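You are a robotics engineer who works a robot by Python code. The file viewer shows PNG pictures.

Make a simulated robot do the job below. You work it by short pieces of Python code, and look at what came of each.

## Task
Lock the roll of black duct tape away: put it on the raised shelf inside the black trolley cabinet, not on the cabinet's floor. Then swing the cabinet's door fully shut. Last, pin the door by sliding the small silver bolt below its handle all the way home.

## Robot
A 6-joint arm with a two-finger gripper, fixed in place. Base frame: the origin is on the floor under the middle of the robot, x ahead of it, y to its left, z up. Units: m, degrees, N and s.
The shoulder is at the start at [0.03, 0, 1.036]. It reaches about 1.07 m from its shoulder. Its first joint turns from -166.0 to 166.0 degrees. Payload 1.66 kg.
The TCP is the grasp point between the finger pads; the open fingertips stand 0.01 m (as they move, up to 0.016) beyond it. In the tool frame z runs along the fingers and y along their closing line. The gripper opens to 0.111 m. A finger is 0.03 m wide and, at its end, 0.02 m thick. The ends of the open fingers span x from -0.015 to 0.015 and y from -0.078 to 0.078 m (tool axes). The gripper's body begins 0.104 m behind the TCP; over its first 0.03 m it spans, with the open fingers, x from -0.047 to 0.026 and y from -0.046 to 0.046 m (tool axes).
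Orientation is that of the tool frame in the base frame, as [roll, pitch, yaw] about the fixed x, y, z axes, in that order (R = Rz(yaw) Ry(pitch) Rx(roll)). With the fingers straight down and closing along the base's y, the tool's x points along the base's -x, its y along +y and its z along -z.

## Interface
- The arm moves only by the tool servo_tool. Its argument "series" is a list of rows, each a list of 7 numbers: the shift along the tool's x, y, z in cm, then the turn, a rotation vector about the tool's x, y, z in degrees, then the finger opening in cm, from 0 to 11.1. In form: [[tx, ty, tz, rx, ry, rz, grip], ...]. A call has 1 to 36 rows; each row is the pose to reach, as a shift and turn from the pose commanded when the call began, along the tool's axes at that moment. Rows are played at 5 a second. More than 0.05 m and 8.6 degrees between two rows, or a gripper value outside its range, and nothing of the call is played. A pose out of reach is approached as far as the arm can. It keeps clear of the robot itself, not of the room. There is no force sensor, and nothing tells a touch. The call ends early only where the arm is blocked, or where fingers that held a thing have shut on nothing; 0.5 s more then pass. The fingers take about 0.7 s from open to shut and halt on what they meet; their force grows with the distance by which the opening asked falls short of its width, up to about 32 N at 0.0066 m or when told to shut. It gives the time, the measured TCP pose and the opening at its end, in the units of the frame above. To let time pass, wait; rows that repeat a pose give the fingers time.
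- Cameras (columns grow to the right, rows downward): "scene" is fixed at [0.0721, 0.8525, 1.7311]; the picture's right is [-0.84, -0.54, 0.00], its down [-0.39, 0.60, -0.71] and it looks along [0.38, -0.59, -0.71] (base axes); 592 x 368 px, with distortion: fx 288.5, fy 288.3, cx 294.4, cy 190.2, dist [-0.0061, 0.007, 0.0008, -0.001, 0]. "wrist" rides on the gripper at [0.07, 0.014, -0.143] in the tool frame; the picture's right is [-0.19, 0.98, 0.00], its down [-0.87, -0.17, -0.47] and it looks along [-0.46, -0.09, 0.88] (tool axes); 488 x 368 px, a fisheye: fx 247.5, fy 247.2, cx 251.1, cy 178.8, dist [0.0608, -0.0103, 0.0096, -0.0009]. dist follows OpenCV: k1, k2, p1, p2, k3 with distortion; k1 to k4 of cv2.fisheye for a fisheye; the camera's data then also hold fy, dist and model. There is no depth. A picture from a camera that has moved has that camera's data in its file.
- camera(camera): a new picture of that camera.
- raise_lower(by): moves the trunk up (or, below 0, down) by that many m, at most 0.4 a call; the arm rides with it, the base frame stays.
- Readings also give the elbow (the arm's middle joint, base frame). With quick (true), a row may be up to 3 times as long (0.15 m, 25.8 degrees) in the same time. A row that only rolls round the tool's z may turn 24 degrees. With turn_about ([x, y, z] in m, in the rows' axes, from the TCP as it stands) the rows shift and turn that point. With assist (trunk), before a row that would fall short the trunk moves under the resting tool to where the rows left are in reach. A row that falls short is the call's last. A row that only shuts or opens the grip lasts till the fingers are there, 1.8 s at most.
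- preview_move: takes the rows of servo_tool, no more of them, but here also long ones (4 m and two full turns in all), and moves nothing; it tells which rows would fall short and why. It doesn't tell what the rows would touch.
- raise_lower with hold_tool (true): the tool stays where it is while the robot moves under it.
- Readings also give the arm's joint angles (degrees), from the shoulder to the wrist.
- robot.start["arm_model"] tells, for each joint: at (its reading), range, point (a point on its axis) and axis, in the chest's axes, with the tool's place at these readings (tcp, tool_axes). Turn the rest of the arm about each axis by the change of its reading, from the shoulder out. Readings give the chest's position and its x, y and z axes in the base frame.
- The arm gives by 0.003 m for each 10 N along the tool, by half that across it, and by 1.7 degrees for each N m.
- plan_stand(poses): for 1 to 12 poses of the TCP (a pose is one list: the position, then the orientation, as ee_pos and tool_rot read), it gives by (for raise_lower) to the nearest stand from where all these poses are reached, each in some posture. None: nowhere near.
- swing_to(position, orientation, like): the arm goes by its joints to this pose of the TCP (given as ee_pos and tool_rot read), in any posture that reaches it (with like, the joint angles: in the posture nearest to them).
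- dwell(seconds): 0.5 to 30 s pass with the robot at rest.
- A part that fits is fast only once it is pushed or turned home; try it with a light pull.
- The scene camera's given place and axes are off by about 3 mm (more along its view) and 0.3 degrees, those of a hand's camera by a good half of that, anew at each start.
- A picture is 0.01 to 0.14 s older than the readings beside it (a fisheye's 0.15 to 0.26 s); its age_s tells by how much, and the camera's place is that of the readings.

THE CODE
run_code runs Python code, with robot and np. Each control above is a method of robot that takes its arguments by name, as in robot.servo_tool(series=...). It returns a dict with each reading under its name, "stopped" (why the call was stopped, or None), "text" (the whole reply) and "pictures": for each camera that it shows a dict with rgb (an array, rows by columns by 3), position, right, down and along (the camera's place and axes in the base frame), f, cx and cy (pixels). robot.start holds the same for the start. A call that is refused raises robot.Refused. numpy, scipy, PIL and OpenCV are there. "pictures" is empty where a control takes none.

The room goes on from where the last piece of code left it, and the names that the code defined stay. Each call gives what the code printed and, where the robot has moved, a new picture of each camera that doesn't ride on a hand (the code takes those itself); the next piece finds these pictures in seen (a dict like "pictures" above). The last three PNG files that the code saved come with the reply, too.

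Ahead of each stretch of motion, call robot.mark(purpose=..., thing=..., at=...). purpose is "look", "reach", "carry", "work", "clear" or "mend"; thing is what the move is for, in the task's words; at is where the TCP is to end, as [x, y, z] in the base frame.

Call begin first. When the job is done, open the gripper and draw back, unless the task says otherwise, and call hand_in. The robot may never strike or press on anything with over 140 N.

Request:
begin()

```text
The code runs in /workdir/runs/start0.
time: 0.0
ee_pos: [0.2919, 0.2418, 1.2559]
tool_rot: [180.0, 0.1, 180.0]
width: 0.1108
joint angles: [-42.7, -11.4, 0.0, 72.7, 0.0, 90.0, 42.7]
elbow: [-0.0253, -0.0512, 1.4031]
trunk travel left (down, up): [-0.033, 0.557]
chest position: [0.0007, 0.0003, 1.0368]
chest axes: [[1.0, 0.0002, 0.0], [-0.0002, 1.0, 0.0], [0.0, 0.0, 1.0]]
at 0 s; pictures: scene
```

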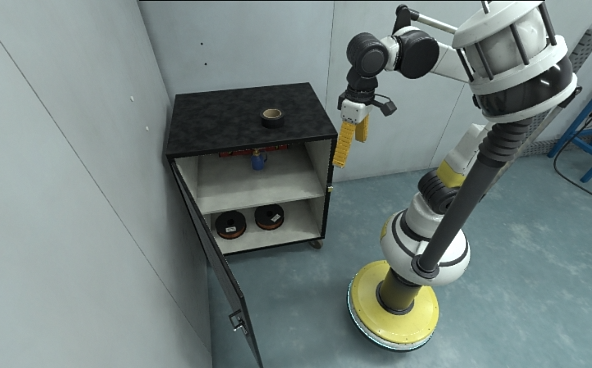

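```python
import json
from PIL import Image
s=robot.start
for k,v in s.items():
    if k!='pictures': print(k, v)
for k,p in s['pictures'].items():
    print(k,{a:b for a,b in p.items() if a!='rgb'})
w=robot.camera(camera='wrist')
print(w['text'])
p=w['pictures']['wrist']
print({a:b for a,b in p.items() if a!='rgb'})
Image.fromarray(p['rgb']).resize((976,736),Image.LANCZOS).save('w0.png')
sc=s['pictures']['scene']
Image.fromarray(sc['rgb']).resize((1776,1104),Image.LANCZOS).save('s0.png')
```

```text
stopped None
text time: 0.0
ee_pos: [0.2919, 0.2418, 1.2559]
tool_rot: [180.0, 0.1, 180.0]
width: 0.1108
joint angles: [-42.7, -11.4, 0.0, 72.7, 0.0, 90.0, 42.7]
elbow: [-0.0253, -0.0512, 1.4031]
trunk travel left (down, up): [-0.033, 0.557]
chest position: [0.0007, 0.0003, 1.0368]
chest axes: [[1.0, 0.0002, 0.0], [-0.0002, 1.0, 0.0], [0.0, 0.0, 1.0]]
time 0.0
ee_pos [0.2919, 0.2418, 1.2559]
tool_rot [180.0, 0.1, 180.0]
width 0.1108
joint angles [-42.7, -11.4, 0.0, 72.7, 0.0, 90.0, 42.7]
elbow [-0.0253, -0.0512, 1.4031]
trunk travel left (down, up) [-0.033, 0.557]
chest position [0.0007, 0.0003, 1.0368]
chest axes [[1.0, 0.0002, 0.0], [-0.0002, 1.0, 0.0], [0.0, 0.0, 1.0]]
arm_model {'at': [-42.72, -11.39, 0.0, 72.66, 0.0, 90.0, 42.71], 'range': [[-164.0, 164.0], [-52.0, 84.0], [0.0, 0.0], [28.0, 167.0], [-164.0, 164.0], [-115.0, 115.0], [-172.0, 172.0]], 'point': [[0.03, 0.0, -0.1675], [0.03, 0.0, 0.0], [0.0137, -0.0151, 0.1101], [-0.0243, -0.0502, 0.367], [0.218, 0.1736, 0.47], [0.2915, 0.2415, 0.47], [0.2915, 0.2415, 0.405]], 'axis': [[0.0, 0.0, -1.0], [0.0, 0.0, 0.0], [0.0, 0.0, 0.0], [0.0, 0.0, 0.0], [0.7347, 0.6784, 0.0], [-0.6784, 0.7347, -0.0001], [0.0001, 0.0, -1.0]], 'slides': [False, False, False, False, False, False, False], 'tcp': [0.2915, 0.2415, 0.2201], 'tool_axes':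 [[-1.0, -0.0003, -0.0001], [-0.0002, 1.0, 0.0], [0.0001, 0.0, -1.0]]}
scene {'position': array([0.0721, 0.8525, 1.7311]), 'right': array([-0.8396, -0.5432,  0.    ]), 'down': array([-0.3851,  0.5952, -0.7053]), 'along': array([ 0.3831, -0.5922, -0.7089]), 'f': 288.5, 'cx': 294.4, 'cy': 190.2, 'fy': 288.3, 'dist': array([-0.0061,  0.007 ,  0.0008, -0.001 ,  0.    ]), 'model': 'radial', 'age_s': 0.05}
wrist {'position': array([0.2208, 0.254 , 1.3979]), 'right': array([0.1893, 0.9819, 0.0011]), 'down': array([ 0.8652, -0.1673,  0.4726]), 'along': array([ 0.4642, -0.0885, -0.8813]), 'f': 247.5, 'cx': 251.1, 'cy': 178.8, 'fy': 247.2, 'dist': array([ 0.0608, -0.0103,  0.0096, -0.0009]), 'model': 'fisheye', 'age_s': 0.157}
taken
{'position': array([0.2208, 0.254 , 1.3979]), 'right': array([0.1893, 0.9819, 0.0011]), 'down': array([ 0.8652, -0.1673,  0.4726]), 'along': array([ 0.4642, -0.0885, -0.8813]), 'f': 247.5, 'cx': 251.1, 'cy': 178.8, 'fy': 247.2, 'dist': array([ 0.0608, -0.0103,  0.0096, -0.0009]), 'model': 'fisheye', 'age_s': 0.157}
at 0 s; pictures: w0.png, s0.png
```

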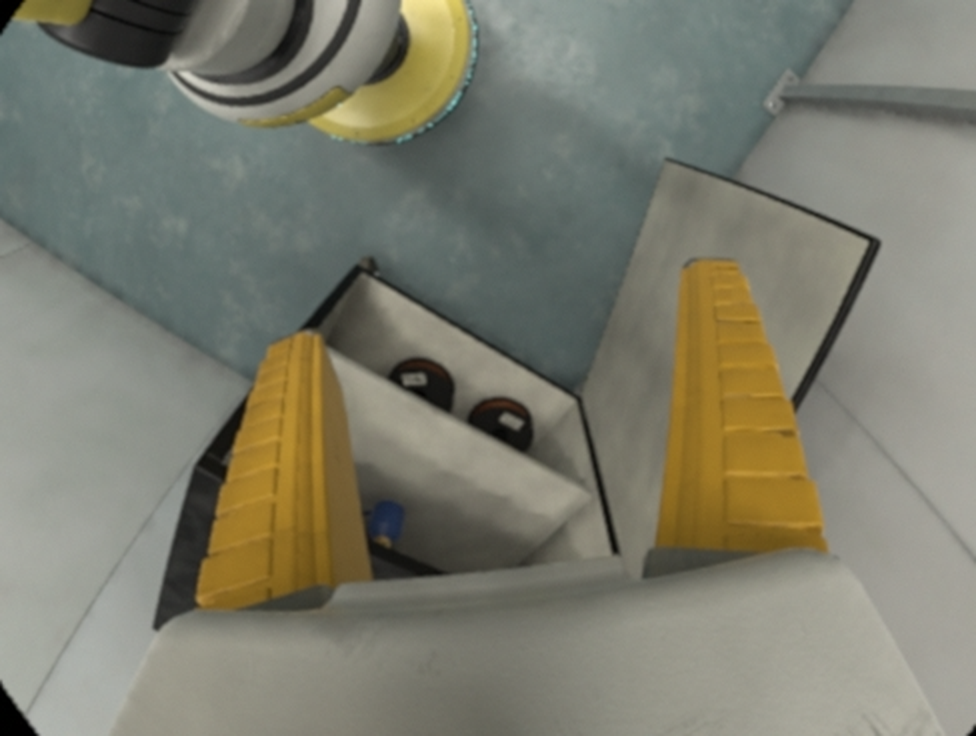

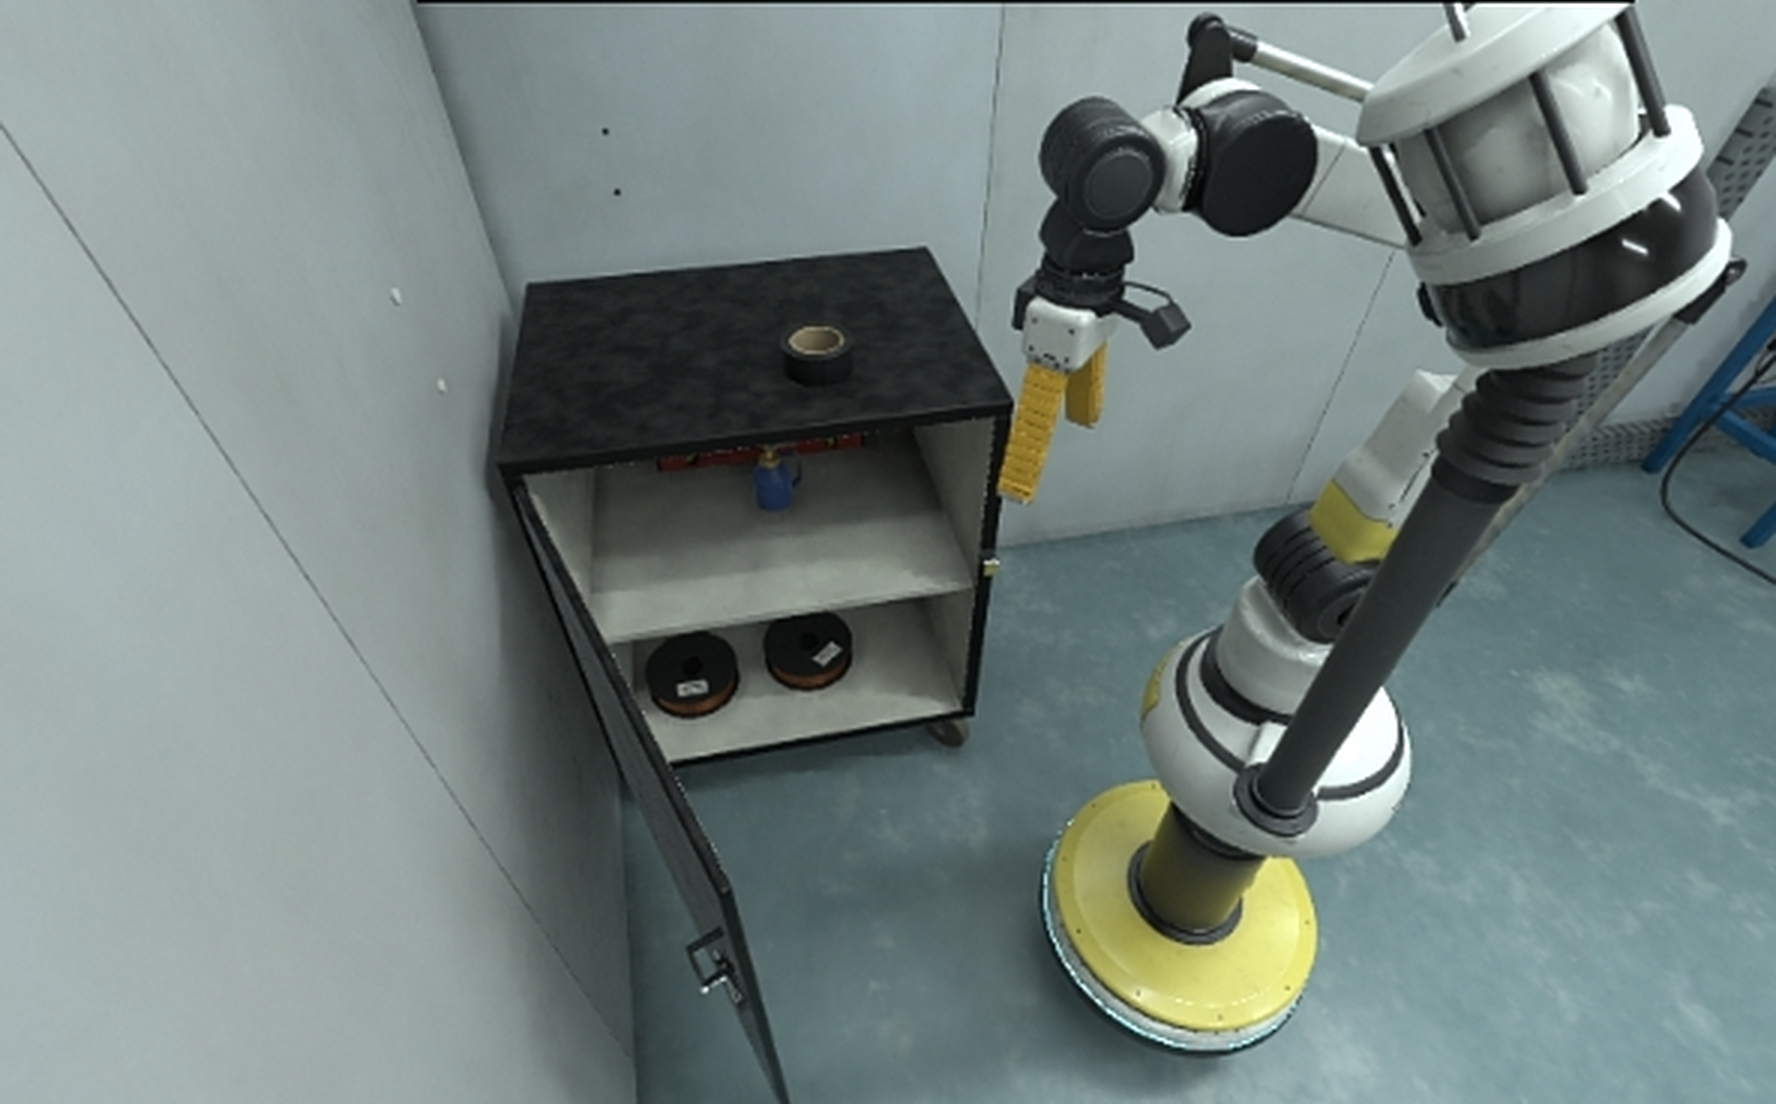

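```python
import cv2
from PIL import ImageDraw
from scipy.spatial.transform import Rotation as Rot
def ray(p,u,v):
    K=np.array([[p['f'],0,p['cx']],[0,p['fy'],p['cy']],[0,0,1]])
    pt=np.array([[[u,v]]],float)
    if p['model']=='fisheye': n=cv2.fisheye.undistortPoints(pt,K,np.array(p['dist']))[0,0]
    else: n=cv2.undistortPoints(pt,K,np.array(p['dist']))[0,0]
    d=p['right']*n[0]+p['down']*n[1]+p['along']
    return np.array(p['position']),d/np.linalg.norm(d)
def proj(p,X):
    X=np.atleast_2d(np.array(X,float))-p['position']
    c=np.stack([X@p['right'],X@p['down'],X@p['along']],1)
    K=np.array([[p['f'],0,p['cx']],[0,p['fy'],p['cy']],[0,0,1]])
    if p['model']=='fisheye':
        r=np.hypot(c[:,0],c[:,1]); th=np.arctan2(r,c[:,2]); k=p['dist']
        td=th*(1+k[0]*th**2+k[1]*th**4+k[2]*th**6+k[3]*th**8)
        o=np.stack([p['f']*td*c[:,0]/np.maximum(r,1e-9)+p['cx'],p['fy']*td*c[:,1]/np.maximum(r,1e-9)+p['cy']],1)
    else: o=cv2.projectPoints(c,np.zeros(3),np.zeros(3),K,np.array(p['dist']))[0][:,0]
    return o
def onz(p,u,v,z):
    o,d=ray(p,u,v); return o+d*(z-o[2])/d[2]
def tri(*obs):
    A=np.zeros((3,3));b=np.zeros(3);rs=[]
    for p,u,v in obs:
        o,d=ray(p,u,v);M=np.eye(3)-np.outer(d,d);A+=M;b+=M@o;rs.append((o,M))
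    X=np.linalg.solve(A,b)
    return X,[round(float(np.linalg.norm(M@(X-o))),4) for o,M in rs]
def crop(p,x0,y0,x1,y1,sc,name,gamma=1,grid=10,pts=None):
    a=p['rgb'] if isinstance(p,dict) else p
    a=(255*(np.clip(a,0,255)/255.)**gamma).astype(np.uint8)
    im=Image.fromarray(a).crop((x0,y0,x1,y1)).resize(((x1-x0)*sc,(y1-y0)*sc),Image.BICUBIC)
    d=ImageDraw.Draw(im)
    if grid:
        for x in range((x0//grid+1)*grid,x1,grid):
            X=(x-x0+.5)*sc; d.line([(X,0),(X,8)],fill=(255,255,0)); d.text((X-8,9),str(x),fill=(255,255,0))
            for y in range((y0//grid+1)*grid,y1,grid):
                Y=(y-y0+.5)*sc; d.ellipse([X-1,Y-1,X+1,Y+1],fill=(255,0,255))
        for y in range((y0//grid+1)*grid,y1,grid):
            Y=(y-y0+.5)*sc; d.line([(0,Y),(8,Y)],fill=(255,255,0)); d.text((10,Y-5),str(y),fill=(255,255,0))
    if pts is not None:
        for u,v in pts:
            X=(u-x0+.5)*sc;Y=(v-y0+.5)*sc; d.ellipse([X-2,Y-2,X+2,Y+2],outline=(255,0,0))
    im.save(name)
def avg(cam,n=8):
    ps=[robot.camera(camera=cam)['pictures'][cam] for i in range(n)]
    p=dict(ps[-1]); p['rgb']=np.mean([q['rgb'].astype(float) for q in ps],0); 
    print('noise',np.std([q['rgb'].astype(float) for q in ps],0).mean())
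    return p
S0=avg('scene');W0=avg('wrist')
crop(S0,155,70,350,190,7,'a.png',0.6)
crop(S0,160,160,350,280,7,'b.png',0.7)
crop(S0,205,270,285,368,10,'c.png',0.7)
```

```text
noise 0.7232731035473481
noise 4.076585520469546
at 0 s; pictures: a.png, b.png, c.png
```

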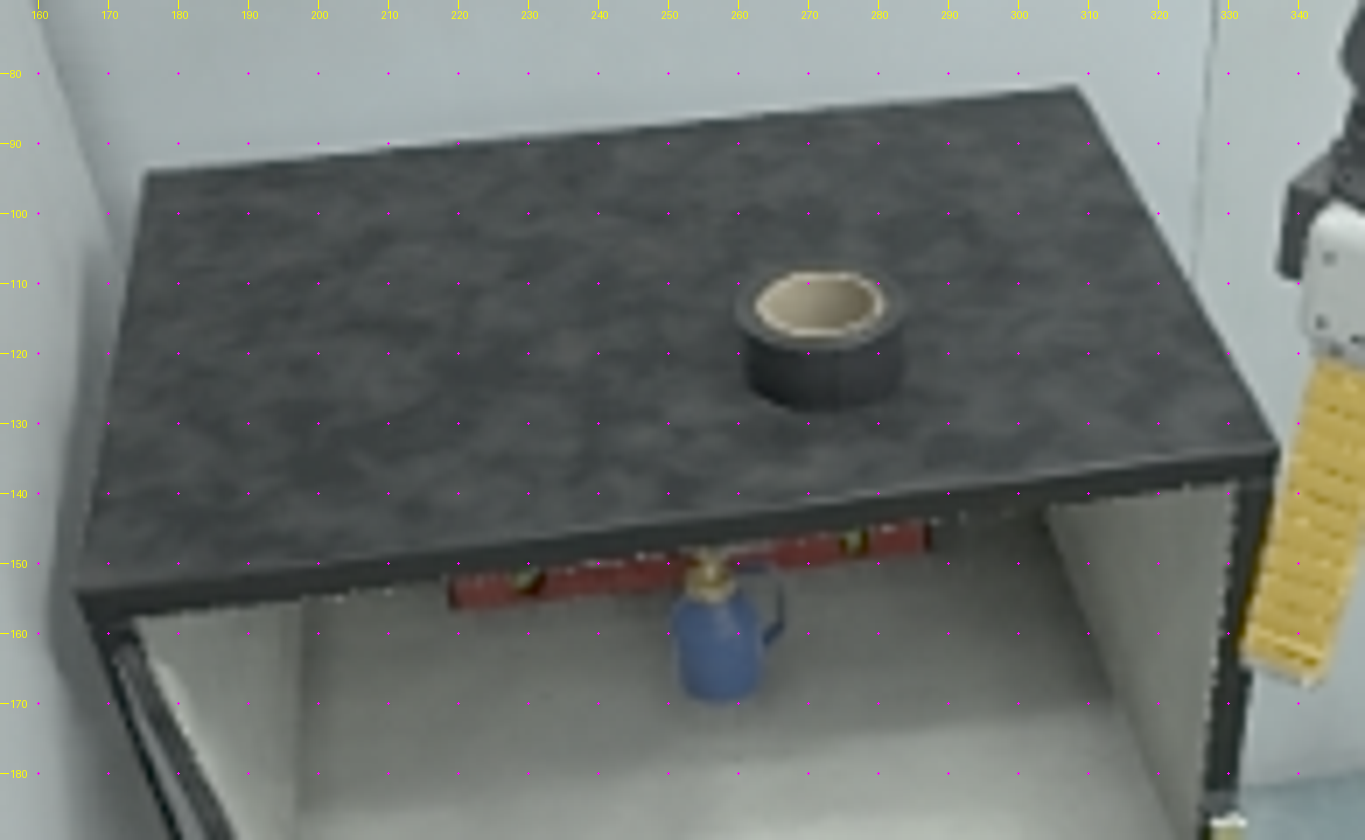

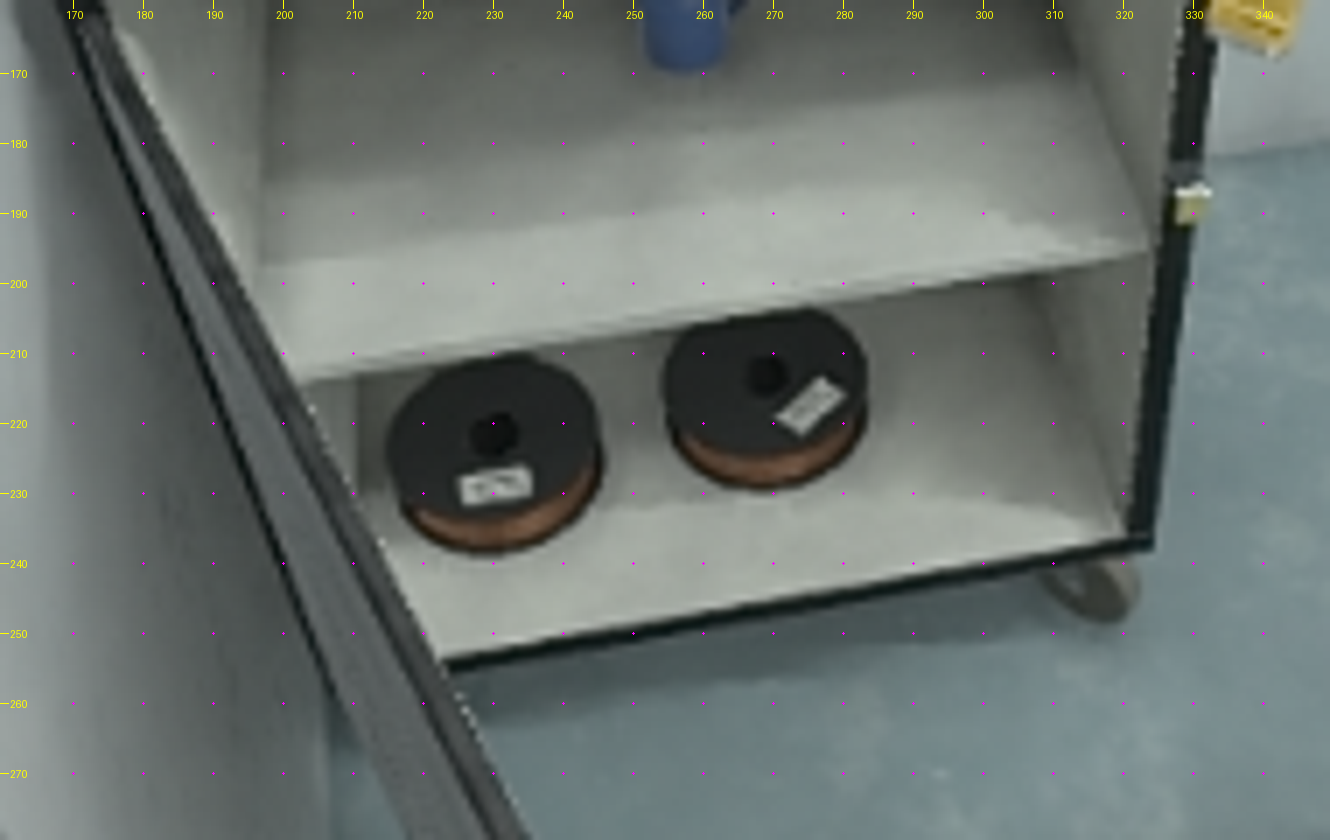

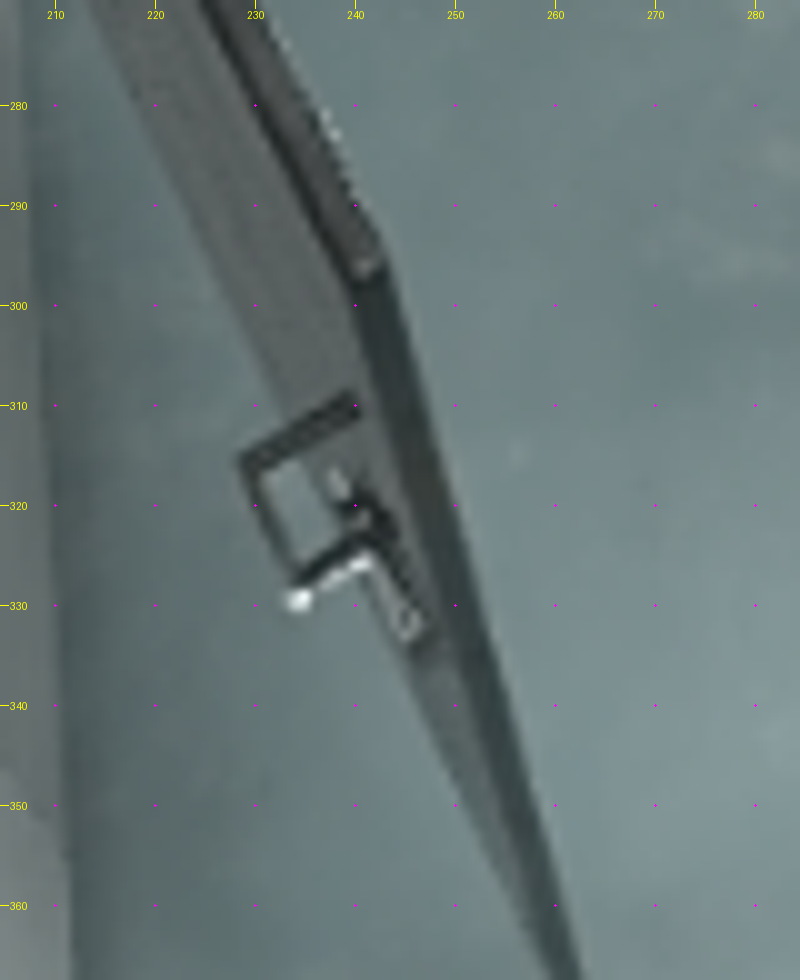

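```python
crop(W0,65,115,225,325,6,'a.png',0.7)
crop(W0,180,160,330,300,7,'b.png',0.7)
crop(W0,310,60,460,220,6,'c.png',0.7)
```

```text
at 0 s; pictures: a.png, b.png, c.png
```

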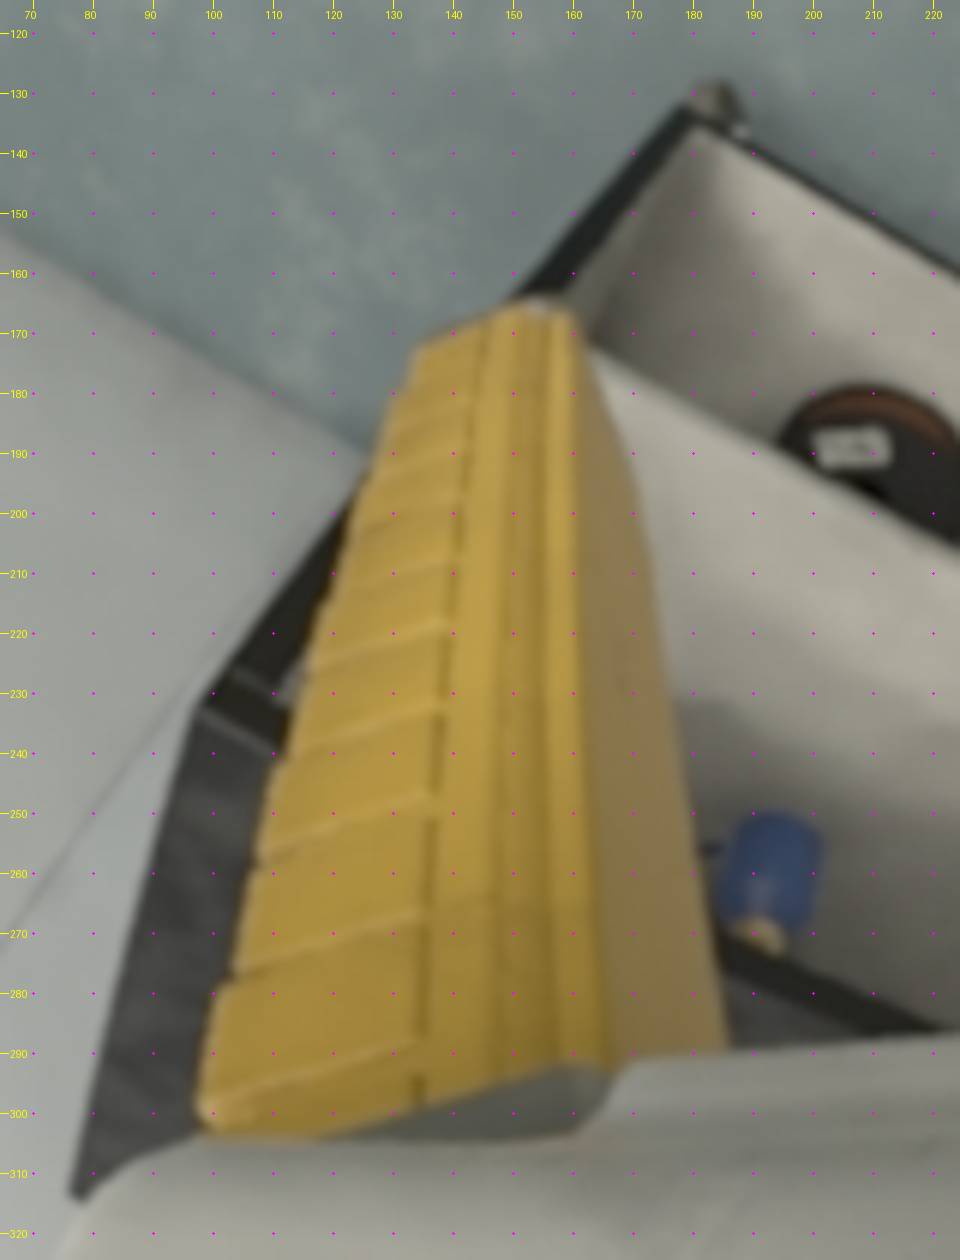

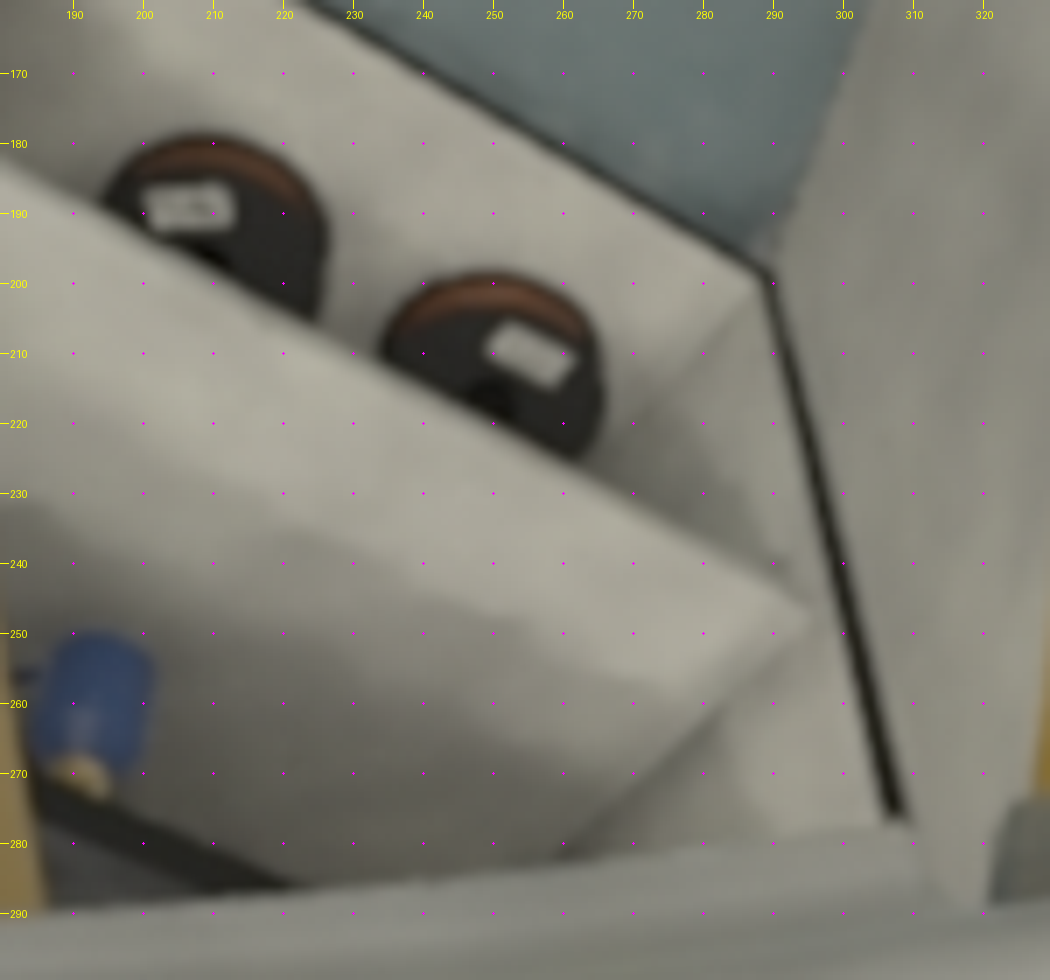

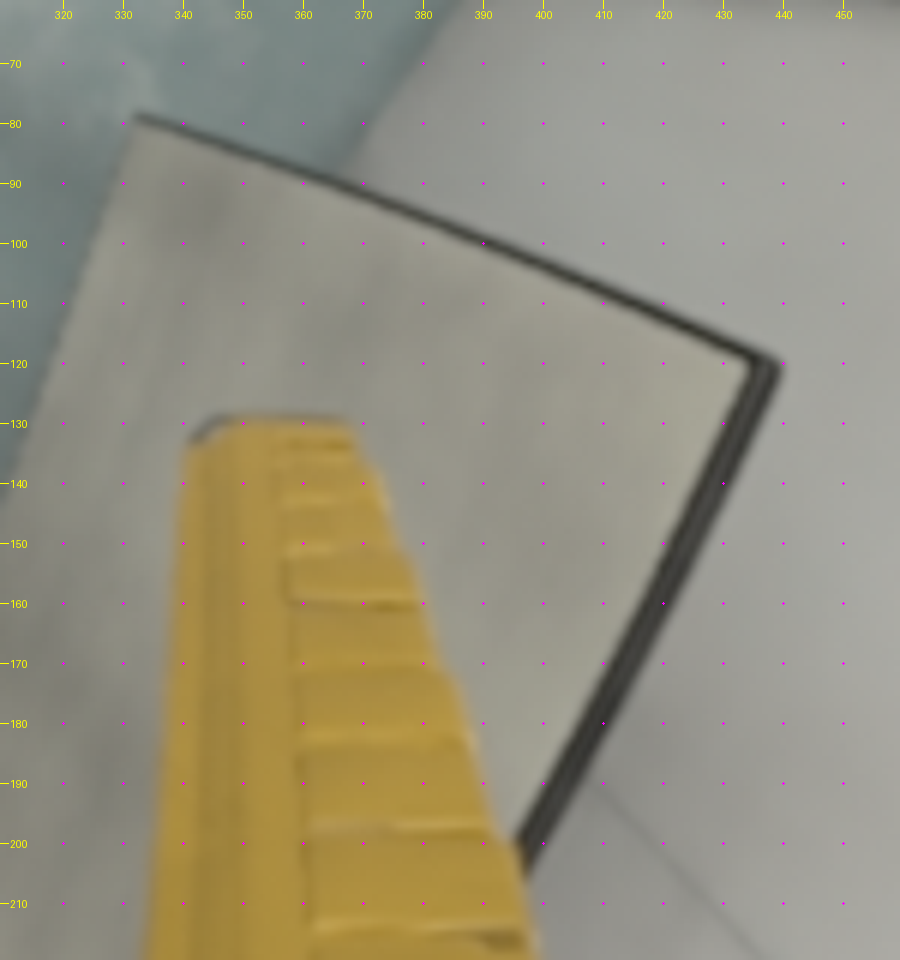

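```python
np.set_printoptions(precision=4,suppress=True)
pairs={'top front right':((337,133.5),(96.8,232.7)),
'top rear right':((308.3,81.7),(76,314)),
'floor inner right':((320.3,236.3),(180.5,135.6)),
'bottom outer right':((324.2,238),(178,131.7)),
'label1':((275.3,217.5),(206.5,189)),
'label2':((230.2,228.8),(255.3,210.3)),
'door top in':((243.3,295.5),(435.5,119.5)),
'door top out':((239,298),(440,121)),
'oil cap':((255.7,152),(191,271)),
}
for k,(a,b) in pairs.items(): print(k,*tri((S0,*a),(W0,*b)))
for z in (0.85,0.87,0.89):
    P=[onz(S0,*q,z) for q in [(337,133.5),(308.3,81.7),(175.3,94.2),(165.6,154.3)]]
    print(z,np.array(P)[:,:2].tolist(),[np.linalg.norm(P[i]-P[i-1]) for i in range(4)])
```

```text
top front right [ 0.5224 -0.2061  0.9697] [0.0029, 0.0029]
top rear right [ 0.891  -0.5646  0.989 ] [0.0024, 0.0024]
floor inner right [ 0.543  -0.1902  0.1615] [0.0007, 0.0007]
bottom outer right [ 0.5213 -0.2035  0.1445] [0.0025, 0.0025]
label1 [ 0.8545 -0.1192  0.2238] [0.0008, 0.0008]
label2 [1.0391 0.1221 0.2344] [0.0011, 0.0011]
door top in [0.3896 0.6266 0.9484] [0.0007, 0.0007]
door top out [0.3942 0.6391 0.9498] [0.0005, 0.0005]
oil cap [ 1.0026 -0.1661  0.6817] [0.0014, 0.0014]
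0.85 [[0.5895854037209898, -0.3681905806274721], [1.0420055357935578, -0.823928777577466], [1.6684580983438524, -0.20108989373209107], [1.215679895538287, 0.2508754220545949]] [np.float64(0.8804754558536614), np.float64(0.6421691989373138), np.float64(0.8833861490625621), np.float64(0.6397505354511214)]
0.87 [[0.5778390547544481, -0.3404822483013463], [1.019989747896757, -0.7858756899012096], [1.63222252693666, -0.17717456303791135], [1.1897218908727942, 0.2645316376474993]] [np.float64(0.8604896323182247), np.float64(0.6275926650833286), np.float64(0.8633342559956553), np.float64(0.6252289025955742)]
0.89 [[0.5660927057879066, -0.31277391597522053], [0.9979739599999562, -0.7478226022249537], [1.5959869555294677, -0.1532592323437314], [1.1637638862073014, 0.27818785324040374]] [np.float64(0.8405038087827881), np.float64(0.6130161312293436), np.float64(0.8432823629287491), np.float64(0.610707269740027)]
at 0 s; pictures: none, as the robot has not moved
```

```python
from scipy.optimize import least_squares
def frame(q):
    a=np.radians(q[2]); U=np.array([np.cos(a),np.sin(a),0]); N=np.array([-np.sin(a),np.cos(a),0]); return np.array([q[0],q[1],0]),U,N
def res(q):
    O,U,N=frame(q); Wd,D,H,zf,t,zb,zs,ns=q[3:]
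    C=lambda u,n,z:O+U*u+N*n+[0,0,z]
    obs=[(S0,C(0,0,H),(337,133.5)),(S0,C(0,-D,H),(308.3,81.7)),(S0,C(Wd,-D,H),(175.3,94.2)),(S0,C(Wd,0,H),(165.6,154.3)),
    (W0,C(0,0,H),(96.8,232.7)),(S0,C(t,0,zf),(320.3,236.3)),(W0,C(t,0,zf),(180.5,135.6)),(S0,C(0,0,zb),(324.2,238)),(W0,C(0,0,zb),(178,131.7)),
    (W0,C(Wd-t,0,zf),(288,200)),(W0,C(Wd-t,ns,zs),(295.5,248)),(S0,C(t,ns,zs),(323.5,194))]
    return np.concatenate([proj(p,X)[0]-uv for p,X,uv in obs])
r=least_squares(res,[.516,-.195,44.7,.755,.55,.975,.16,.02,.14,.55,-.02]); print(r.x, r.fun.round(1))
q=r.x; O,U,N=frame(q); Z=np.array([0,0,1.])
C=lambda u,n,z:O+U*u+N*n+Z*z
toC=lambda X:np.array([(X-O)@U,(X-O)@N,X[2]])
for k,(a,b) in pairs.items(): print(k,toC(tri((S0,*a),(W0,*b))[0]))
H=q[5]
for h in (.045,.05,.055):
    c=onz(S0,271.6,112.9,H+h); print(h,c,toC(c),'outer',np.linalg.norm(onz(S0,259.8,114,H+h)-onz(S0,283.5,113,H+h)),'core',np.linalg.norm(onz(S0,262.3,113.3,H+h)-onz(S0,281,112.7,H+h)),'front bottom',np.linalg.norm((onz(S0,272,128.3,H)-c)[:2]))
print('oil',toC(onz(S0,257,167,q[9])))
crop(S0,252,100,292,135,25,'a.png',0.5,5)
crop(S0,315,172,345,202,25,'b.png',0.7,5)
```

```text
[ 0.5214 -0.2019 44.7648  0.7608  0.5463  0.9731  0.1758  0.0247  0.1472
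  0.5619 -0.017 ] [-0.4 -0.7  0.1  0.  -0.1 -0.1 -0.7 -0.6  0.7 -0.7  0.2 -0.5  0.  -0.2
 -0.4 -0.3 -0.  -0.3 -0.4 -0.2 -0.1 -0.9  0.5 -1. ]
top front right [-0.0023 -0.0037  0.9697]
top rear right [ 0.007  -0.5178  0.989 ]
floor inner right [ 0.0235 -0.0069  0.1615]
bottom outer right [-0.0012 -0.001   0.1445]
label1 [ 0.2947 -0.1759  0.2238]
label2 [ 0.5957 -0.1345  0.2344]
door top in [0.4899 0.6811 0.9484]
door top out [0.5019 0.6867 0.9498]
oil cap [ 0.3669 -0.3134  0.6817]
0.045 [ 0.8306 -0.1204  1.0181] [ 0.2769 -0.1599  1.0181] outer 0.11232370389782621 core 0.08880701925729466 front bottom 0.06259080197010751
0.05 [ 0.8253 -0.1136  1.0231] [ 0.2779 -0.1513  1.0231] outer 0.11153603090425837 core 0.08818425764704846 front bottom 0.053948827751915
0.055 [ 0.82   -0.1068  1.0281] [ 0.279  -0.1427  1.0281] outer 0.1107483579106907 core 0.08756149603680227 front bottom 0.04531032682330273
oil [ 0.3698 -0.3204  0.5619]
at 0 s; pictures: a.png, b.png
```

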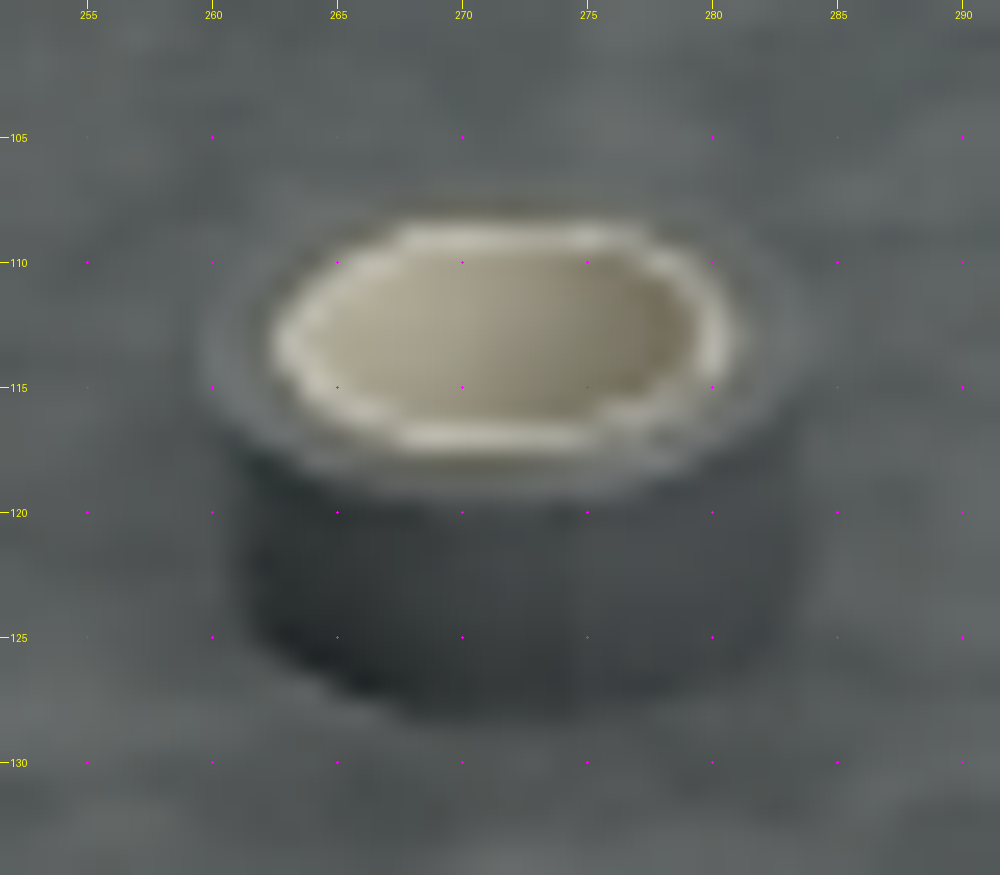

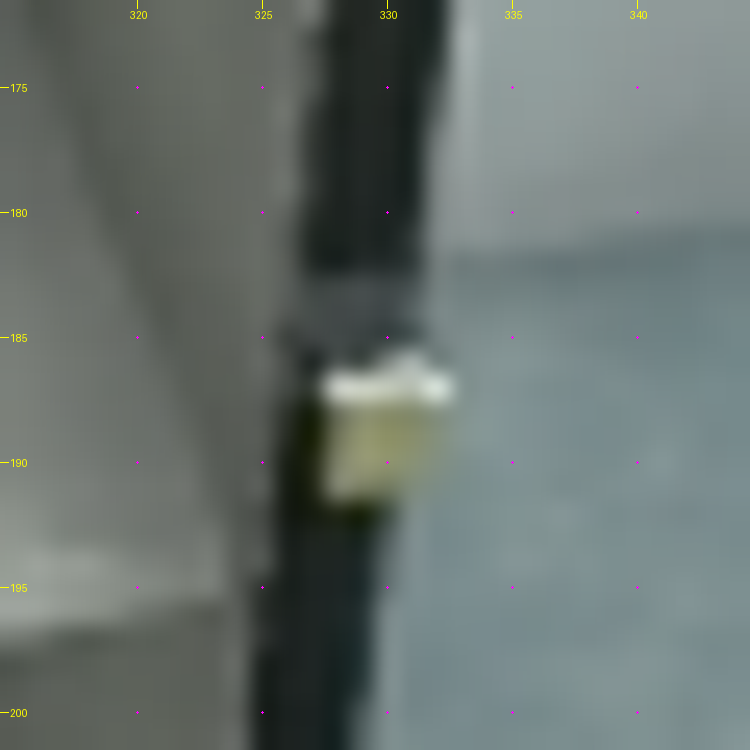

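```python
def onn(p,u,v,n):
    o,d=ray(p,u,v); return o+d*(n-(o-O)@N)/(d@N)
print('block top back',toC(onn(S0,329,182.5,0)))
for n in (.03,.04): print('keeper',[toC(onn(S0,*uv,n)) for uv in [(327.5,187),(332.5,187),(327.5,191.5)]])
hinge=C(.745,.01,0)
dt=tri((S0,239,298),(W0,440,121))[0]; di=tri((S0,243.3,295.5),(W0,435.5,119.5))[0]
for uv in [(170.3,161.5),(173.5,160.5),(224,270),(230.7,270),(239,298),(243.3,295.5)]: print(uv,toC(onz(S0,*uv,.949)))
a=onz(S0,170.3,161.5,.949); b=onz(S0,239,298,.949); e=(b-a)/np.linalg.norm(b-a); m=np.array([e[1],-e[0],0]); print('door dir',np.degrees(np.arctan2(e[1],e[0])),np.linalg.norm(b-a),m)
toD=lambda X:np.array([(b-X)@e,(X-b)@m,X[2]])
for z in (.64,.66,.68):
    print(z,'knob',toD(onz(S0,234.4,329.4,z)),'stem base',toD(onz(S0,241,325.7,z)),'tip',toD(onz(S0,245.5,333,z)),'tail',toD(onz(S0,238,317,z)))
for z in (.72,.76,.8,.84,.88):
    print(z,'h top',toD(onz(S0,228.8,315.8,z)),toD(onz(S0,240,310,z)),'h bot',toD(onz(S0,234,327.5,z)),toD(onz(S0,243,322,z)))
import inspect
print([x for x in dir(robot) if not x.startswith('_')])
```

```text
block top back [0.0088 0.     0.6568]
keeper [array([0.026 , 0.03  , 0.6551]), array([-0.0023,  0.03  ,  0.6494]), array([0.023 , 0.03  , 0.6203])]
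keeper [array([0.0298, 0.04  , 0.6655]), array([0.0018, 0.04  , 0.6598]), array([0.0269, 0.04  , 0.6311])]
(170.3, 161.5) [0.7435 0.0266 0.949 ]
(173.5, 160.5) [0.7308 0.0225 0.949 ]
(224, 270) [0.5393 0.5906 0.949 ]
(230.7, 270) [0.5197 0.5947 0.949 ]
(239, 298) [0.5016 0.6868 0.949 ]
(243.3, 295.5) [0.4893 0.682  0.949 ]
door dir 154.891021807356 0.7030485998749085 [0.4243 0.9055 0.    ]
0.64 knob [0.0526 0.0399 0.64  ] stem base [0.0518 0.0143 0.64  ] tip [0.0202 0.0112 0.64  ] tail [0.0862 0.0108 0.64  ]
0.66 knob [0.0447 0.0402 0.66  ] stem base [0.0438 0.0151 0.66  ] tip [0.0129 0.012  0.66  ] tail [0.0776 0.0116 0.66  ]
0.68 knob [0.0367 0.0405 0.68  ] stem base [0.0359 0.0159 0.68  ] tip [0.0055 0.0129 0.68  ] tail [0.069  0.0125 0.68  ]
0.72 h top [0.0724 0.0394 0.72  ] [ 0.0703 -0.0017  0.72  ] h bot [0.0271 0.0398 0.72  ] [0.0275 0.0066 0.72  ]
0.76 h top [0.0544 0.0401 0.76  ] [0.0524 0.0006 0.76  ] h bot [0.0109 0.0405 0.76  ] [0.0113 0.0086 0.76  ]
0.8 h top [0.0364 0.0407 0.8   ] [0.0345 0.0029 0.8   ] h bot [-0.0053  0.0411  0.8   ] [-0.0049  0.0106  0.8   ]
0.84 h top [0.0185 0.0414 0.84  ] [0.0166 0.0052 0.84  ] h bot [-0.0215  0.0418  0.84  ] [-0.0211  0.0126  0.84  ]
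0.88 h top [0.0005 0.0421 0.88  ] [-0.0013  0.0076  0.88  ] h bot [-0.0377  0.0425  0.88  ] [-0.0373  0.0146  0.88  ]
['Refused', 'start']
at 0 s; pictures: none, as the robot has not moved
```

```python
L1=np.hypot(np.hypot(.0543,.0502),.367); L2=np.hypot(np.hypot(.2423,.2238),.103); print(L1,L2)
def ori(head,tilt,roll=0):
    h,t=np.radians([head,tilt]); z=np.array([np.sin(t)*np.cos(h),np.sin(t)*np.sin(h),-np.cos(t)]); y=np.array([-np.sin(h),np.cos(h),0])
    return Rot.from_matrix(np.stack([np.cross(y,z),y,z],1))*Rot.from_euler('z',roll,degrees=True)
def ik(p,R,sz=1.036):
    M=R.as_matrix(); w=np.array(p)-.25*M[:,2]; sh=np.array([.0305,0,sz]); d=w-sh
    h=np.arctan2(d[1],d[0]); e=np.array([np.cos(h),np.sin(h),0]); l=np.array([-e[1],e[0],0])
    r=np.hypot(d[0],d[1])-.1; D=np.hypot(r,d[2])
    if D>L1+L2: return None
    a=np.arctan2(r,d[2]); q2=a-np.arccos((L1**2+D**2-L2**2)/(2*L1*D)); q3=a+np.arccos((L2**2+D**2-L1**2)/(2*L2*D))
    z=M[:,2]; q5=np.arccos(z@e); q4=np.arctan2(z@l,-z[2])
    y5=l*np.cos(q4)+Z*np.sin(q4); q6=np.arctan2(np.cross(y5,M[:,1])@z,y5@M[:,1])
    el=sh+L1*(np.sin(q2)*e+np.cos(q2)*Z)
    return dict(q=np.degrees([-h,q2,q3,q4,q5,q6]),sh=sh,el=el,j4=w-.1*e,w=w,e=e,l=l,y5=y5,D=D)
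R0=Rot.from_euler('xyz',s['tool_rot'],degrees=True); k=ik(s['ee_pos'],R0); print(k)
pts=[k['w'],k['j4'],k['j4']+.04*k['l'],k['w']+.05*k['l'],k['j4']+Z*.06,k['j4']+Z*.08,k['j4']+Z*.1,k['el'],s['ee_pos'],W0['position']]
crop(S0,320,0,480,180,6,'a.png',0.7,pts=proj(S0,pts)); print(proj(S0,pts))
def onl(u,v,off):
    o,d=ray(S0,u,v); X=o+d*(off-(o-k['j4'])@k['l'])/(d@k['l']); return np.array([(X-k['j4'])@k['e'],(X-k['j4'])[2]])
for off in (-.04,0,.04): print(off,onl(402,12,off),onl(418,55,off),onl(438,50,off),onl(373,60,off))
```

```text
0.37437618781113735 0.3455498950947605
{'q': array([-42.8171, -11.4156,  72.6702,  -0.068 ,  89.9266,  42.8172]), 'sh': array([0.0305, 0.    , 1.036 ]), 'el': array([-0.0239, -0.0504,  1.403 ]), 'j4': array([0.2181, 0.1738, 1.5059]), 'w': array([0.2915, 0.2418, 1.5059]), 'e': array([0.7335, 0.6797, 0.    ]), 'l': array([-0.6797,  0.7335,  0.    ]), 'y5': array([-0.6797,  0.7335, -0.0012]), 'D': np.float64(0.5349969870240808)}
[[364.4697  52.8981]
 [408.916   50.0071]
 [417.6747  57.0163]
 [373.089   62.1279]
 [417.3339  18.5331]
 [420.4321   6.9689]
 [423.6985  -5.2076]
 [519.0504  84.5093]
 [348.5842 148.6399]
 [383.393  110.9324]]
-0.04 [0.015  0.0627] [-0.0502 -0.0277] [-0.0976 -0.0194] [ 0.0594 -0.0322]
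0 [0.0363 0.0729] [-0.0248 -0.0119] [-0.0692 -0.004 ] [ 0.0779 -0.016 ]
0.04 [0.0576 0.0831] [0.0006 0.004 ] [-0.0408  0.0113] [0.0964 0.0002]
at 0 s; pictures: a.png
```

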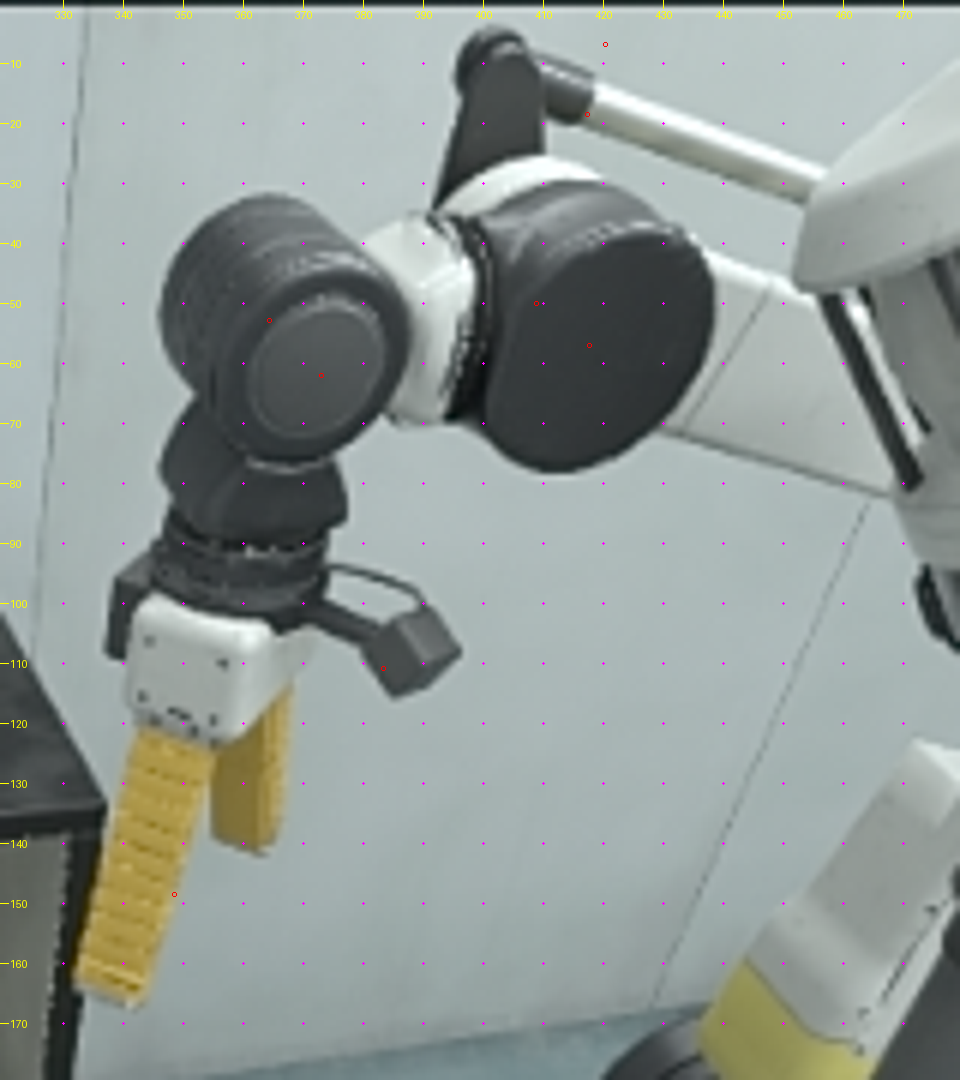

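```python
from scipy.interpolate import PchipInterpolator, CubicSpline
from scipy.spatial.transform import RotationSpline, Slerp
cur=dict(p=np.array(s['ee_pos']),R=R0,g=11.1,sz=1.036)
def path(wps,v=.04,w=7,ramp=3,start=None):
    st=start or cur
    P=np.array([st['p']]+[x[0] for x in wps],float); Rs=Rot.concatenate([st['R']]+[x[1] for x in wps]); G=np.array([st['g']]+[x[2] for x in wps],float)
    d=np.maximum(np.linalg.norm(np.diff(P,axis=0),axis=1)/v,np.degrees((Rs[:-1].inv()*Rs[1:]).magnitude())/w); t=np.r_[0,np.cumsum(np.maximum(d,1e-3))]
    fp=CubicSpline(t,P,bc_type='natural'); fr=RotationSpline(t,Rs) if len(t)>2 else Slerp(t,Rs)
    n=1
    while True:
        sp=np.minimum(1,np.minimum(np.arange(1,n+1),np.arange(n,0,-1))/ramp)
        if sp.sum()>=t[-1]: break
        n+=1
    ts=np.minimum(np.cumsum(sp)/sp.sum()*t[-1],t[-1])
    return [(fp(x),fr(x),float(np.interp(x,t,G))) for x in ts]
def rows(ps):
    Ri=cur['R'].inv()
    return [[*(100*Ri.apply(p-cur['p'])).tolist(),*(Ri*R).as_rotvec(degrees=True).tolist(),g] for p,R,g in ps]
def play(ps,**kw):
    global last
    last=robot.servo_tool(series=rows(ps),**kw)
    print(last['text'])
    if last['stopped'] is None: cur.update(p=np.array(ps[-1][0]),R=ps[-1][1],g=ps[-1][2])
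    else: cur.update(p=np.array(last['ee_pos']),R=Rot.from_euler('xyz',last['tool_rot'],degrees=True)); print('STOPPED',last['stopped'])
    cur['sz']=last['chest position'][2]-.0008
    print('err',np.array(last['ee_pos'])-cur['p'],(cur['R'].inv()*Rot.from_euler('xyz',last['tool_rot'],degrees=True)).as_rotvec(degrees=True))
    return last
boxes={'top':([0,-.55,.948],[.761,0,.975]),'right':([0,-.55,.14],[.03,0,.97]),'left':([.73,-.55,.14],[.761,0,.97]),'shelf':([0,-.55,.545],[.76,-.017,.562]),'keeper':([0,0,.62],[.03,.045,.67]),'oil':([.30,-.37,.56],[.45,-.27,.75])}
def bd(c,b):
    lo,hi=map(np.array,b); dd=np.maximum(lo-c,c-hi); return np.linalg.norm(np.maximum(dd,0))+min(dd.max(),0)
def spheres(p,R,sz):
    k=ik(p,R,sz); T=lambda *x:p+R.apply(x); out=[]
    for t in np.linspace(0,1,10):
        out.append(('fore',k['el']*(1-t)+k['j4']*t,.055)); out.append(('rod',k['el']*(1-t)+k['j4']*t+k['e']*.025+Z*.07-k['l']*.04,.02))
    out+=[('j4',k['j4'],.065),('j5',k['w'],.058),('j6',T(0,0,-.19),.042),('body',T(-.01,0,-.135),.062),('cam',T(.078,.015,-.155),.028)]
    return out
def clear(ps,sz=None,boxes=boxes):
    sz=sz or cur['sz']; best={}; Q=[]
    for i,(p,R,g) in enumerate(ps):
        k=ik(p,R,sz)
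        if k is None: print('unreachable',i); continue
        Q.append(k['q'])
        for nm,c,rr in spheres(p,R,sz):
            for bn,b in boxes.items():
                dd=bd(toC(c),b)-rr
                if dd<best.get(nm,(9,))[0]: best[nm]=(round(float(dd),3),bn,i)
    Q=np.array(Q); print(len(ps),'rows',best); print('qmin',Q.min(0).round(0),'qmax',Q.max(0).round(0),'dq',np.abs(np.diff(Q,axis=0)).max(0).round(0) if len(Q)>1 else '')
tape=onz(S0,271.6,112.9,H+.05)
hd=-11.5; Rg=ori(hd,32); ey=Rg.apply([0,1,0]); ef=np.cross(ey,Z)
pg=tape-.047*ey+.005*ef; pg[2]=H+.03
pre=pg-.085*Rg.apply([0,0,1])
ps=path([(np.array([.56,.03,1.19]),ori(-4,17),8.5),(pre,Rg,6.0)])
clear(ps); print(pre); print(robot.preview_move(series=rows(ps))['text'])
# placing check
Rp=ori(-8,32); pp=C(.30,-.14,.562+.03)-.047*Rp.apply([0,1,0])
clear([(pp,Rp,0)]); print(pp)
print(robot.plan_stand(poses=[[*pp,*Rp.as_euler('xyz',degrees=True)],[*pg,*Rg.as_euler('xyz',degrees=True)]])['text'])
```

```text
19 rows {'fore': (0.261, 'top', 18), 'rod': (0.362, 'top', 18), 'j4': (0.251, 'top', 18), 'j5': (0.254, 'top', 18), 'j6': (0.219, 'top', 18), 'body': (0.158, 'top', 18), 'cam': (0.162, 'top', 18)}
qmin [-41. -11.  73.  -3.  58.   0.] qmax [ 11.  31. 102.  -0.  89.  41.] dq [5. 4. 2. 1. 2. 5.]
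[ 0.7767 -0.1517  1.0752]
every row is in reach
1 rows {'fore': (0.034, 'right', 0), 'rod': (-0.003, 'top', 0), 'j4': (0.032, 'right', 0), 'j5': (0.086, 'top', 0), 'j6': (0.13, 'right', 0), 'body': (0.088, 'shelf', 0), 'cam': (0.092, 'shelf', 0)}
qmin [ 10.  83. 144.   1.  58.  -2.] qmax [ 10.  83. 144.   1.  58.  -2.] dq 
[ 0.8265 -0.1366  0.592 ]
by: 0.0
at 0 s; pictures: scene
```

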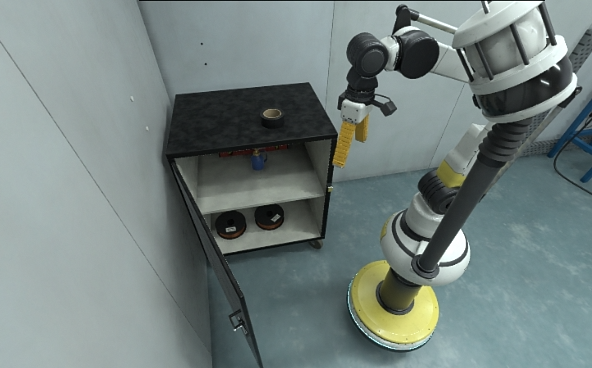

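```python
for tilt in (35,40):
  for u in (.32,.38,.44):
    for hd2 in (-10,-35):
        Rp=ori(hd2,tilt); pp=C(u,-.125,.562+.03)-.047*Rp.apply([0,1,0])
        k=ik(pp,Rp); m={}
        for nm,c,rr in spheres(pp,Rp,1.036):
            m[nm]=round(min(m.get(nm,9),min(bd(toC(c),b) for b in boxes.values())-rr),3)
        print(tilt,u,hd2,k['q'].round(1),{a:float(b) for a,b in m.items()})
```

```text
35 0.32 -10 [  7.5  82.5 146.4  -1.7  55.    3. ] {'fore': 0.055, 'rod': 0.018, 'j4': 0.051, 'j5': 0.093, 'j6': 0.144, 'body': 0.084, 'cam': 0.084}
35 0.32 -35 [  1.9  82.5 146.5 -20.9  61.3  38.5] {'fore': 0.083, 'rod': 0.048, 'j4': 0.105, 'j5': 0.093, 'j6': 0.144, 'body': 0.084, 'cam': 0.09}
35 0.38 -10 [  3.6  86.7 138.9  -4.4  55.2   7.8] {'fore': 0.061, 'rod': 0.02, 'j4': 0.091, 'j5': 0.093, 'j6': 0.144, 'body': 0.084, 'cam': 0.084}
35 0.38 -35 [ -1.7  87.2 138.1 -22.7  62.6  42.3] {'fore': 0.089, 'rod': 0.049, 'j4': 0.104, 'j5': 0.093, 'j6': 0.144, 'body': 0.084, 'cam': 0.09}
35 0.44 -10 [  0.2  93.3 129.1  -6.8  55.6  11.9] {'fore': 0.071, 'rod': 0.026, 'j4': 0.09, 'j5': 0.093, 'j6': 0.144, 'body': 0.084, 'cam': 0.084}
35 0.44 -35 [ -4.8  94.9 126.8 -24.2  63.9  45.5] {'fore': 0.098, 'rod': 0.054, 'j4': 0.102, 'j5': 0.093, 'j6': 0.144, 'body': 0.084, 'cam': 0.09}
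40 0.32 -10 [  7.5  82.9 149.8  -2.1  50.    3.3] {'fore': 0.058, 'rod': 0.033, 'j4': 0.049, 'j5': 0.101, 'j6': 0.134, 'body': 0.078, 'cam': 0.071}
40 0.32 -35 [  1.   83.1 149.4 -25.1  57.8  41.3] {'fore': 0.098, 'rod': 0.064, 'j4': 0.11, 'j5': 0.108, 'j6': 0.134, 'body': 0.078, 'cam': 0.08}
40 0.38 -10 [  3.5  86.6 142.6  -5.4  50.3   8.5] {'fore': 0.074, 'rod': 0.035, 'j4': 0.096, 'j5': 0.106, 'j6': 0.134, 'body': 0.078, 'cam': 0.071}
40 0.38 -35 [ -2.5  87.5 141.1 -27.1  59.4  45.1] {'fore': 0.104, 'rod': 0.065, 'j4': 0.123, 'j5': 0.108, 'j6': 0.134, 'body': 0.078, 'cam': 0.08}
40 0.44 -10 [ -0.1  92.3 133.4  -8.3  50.7  13. ] {'fore': 0.083, 'rod': 0.04, 'j4': 0.107, 'j5': 0.106, 'j6': 0.134, 'body': 0.078, 'cam': 0.071}
40 0.44 -35 [ -5.7  94.4 130.4 -28.7  60.8  48.3] {'fore': 0.114, 'rod': 0.07, 'j4': 0.121, 'j5': 0.108, 'j6': 0.134, 'body': 0.078, 'cam': 0.08}
at 0 s; pictures: none, as the robot has not moved
```

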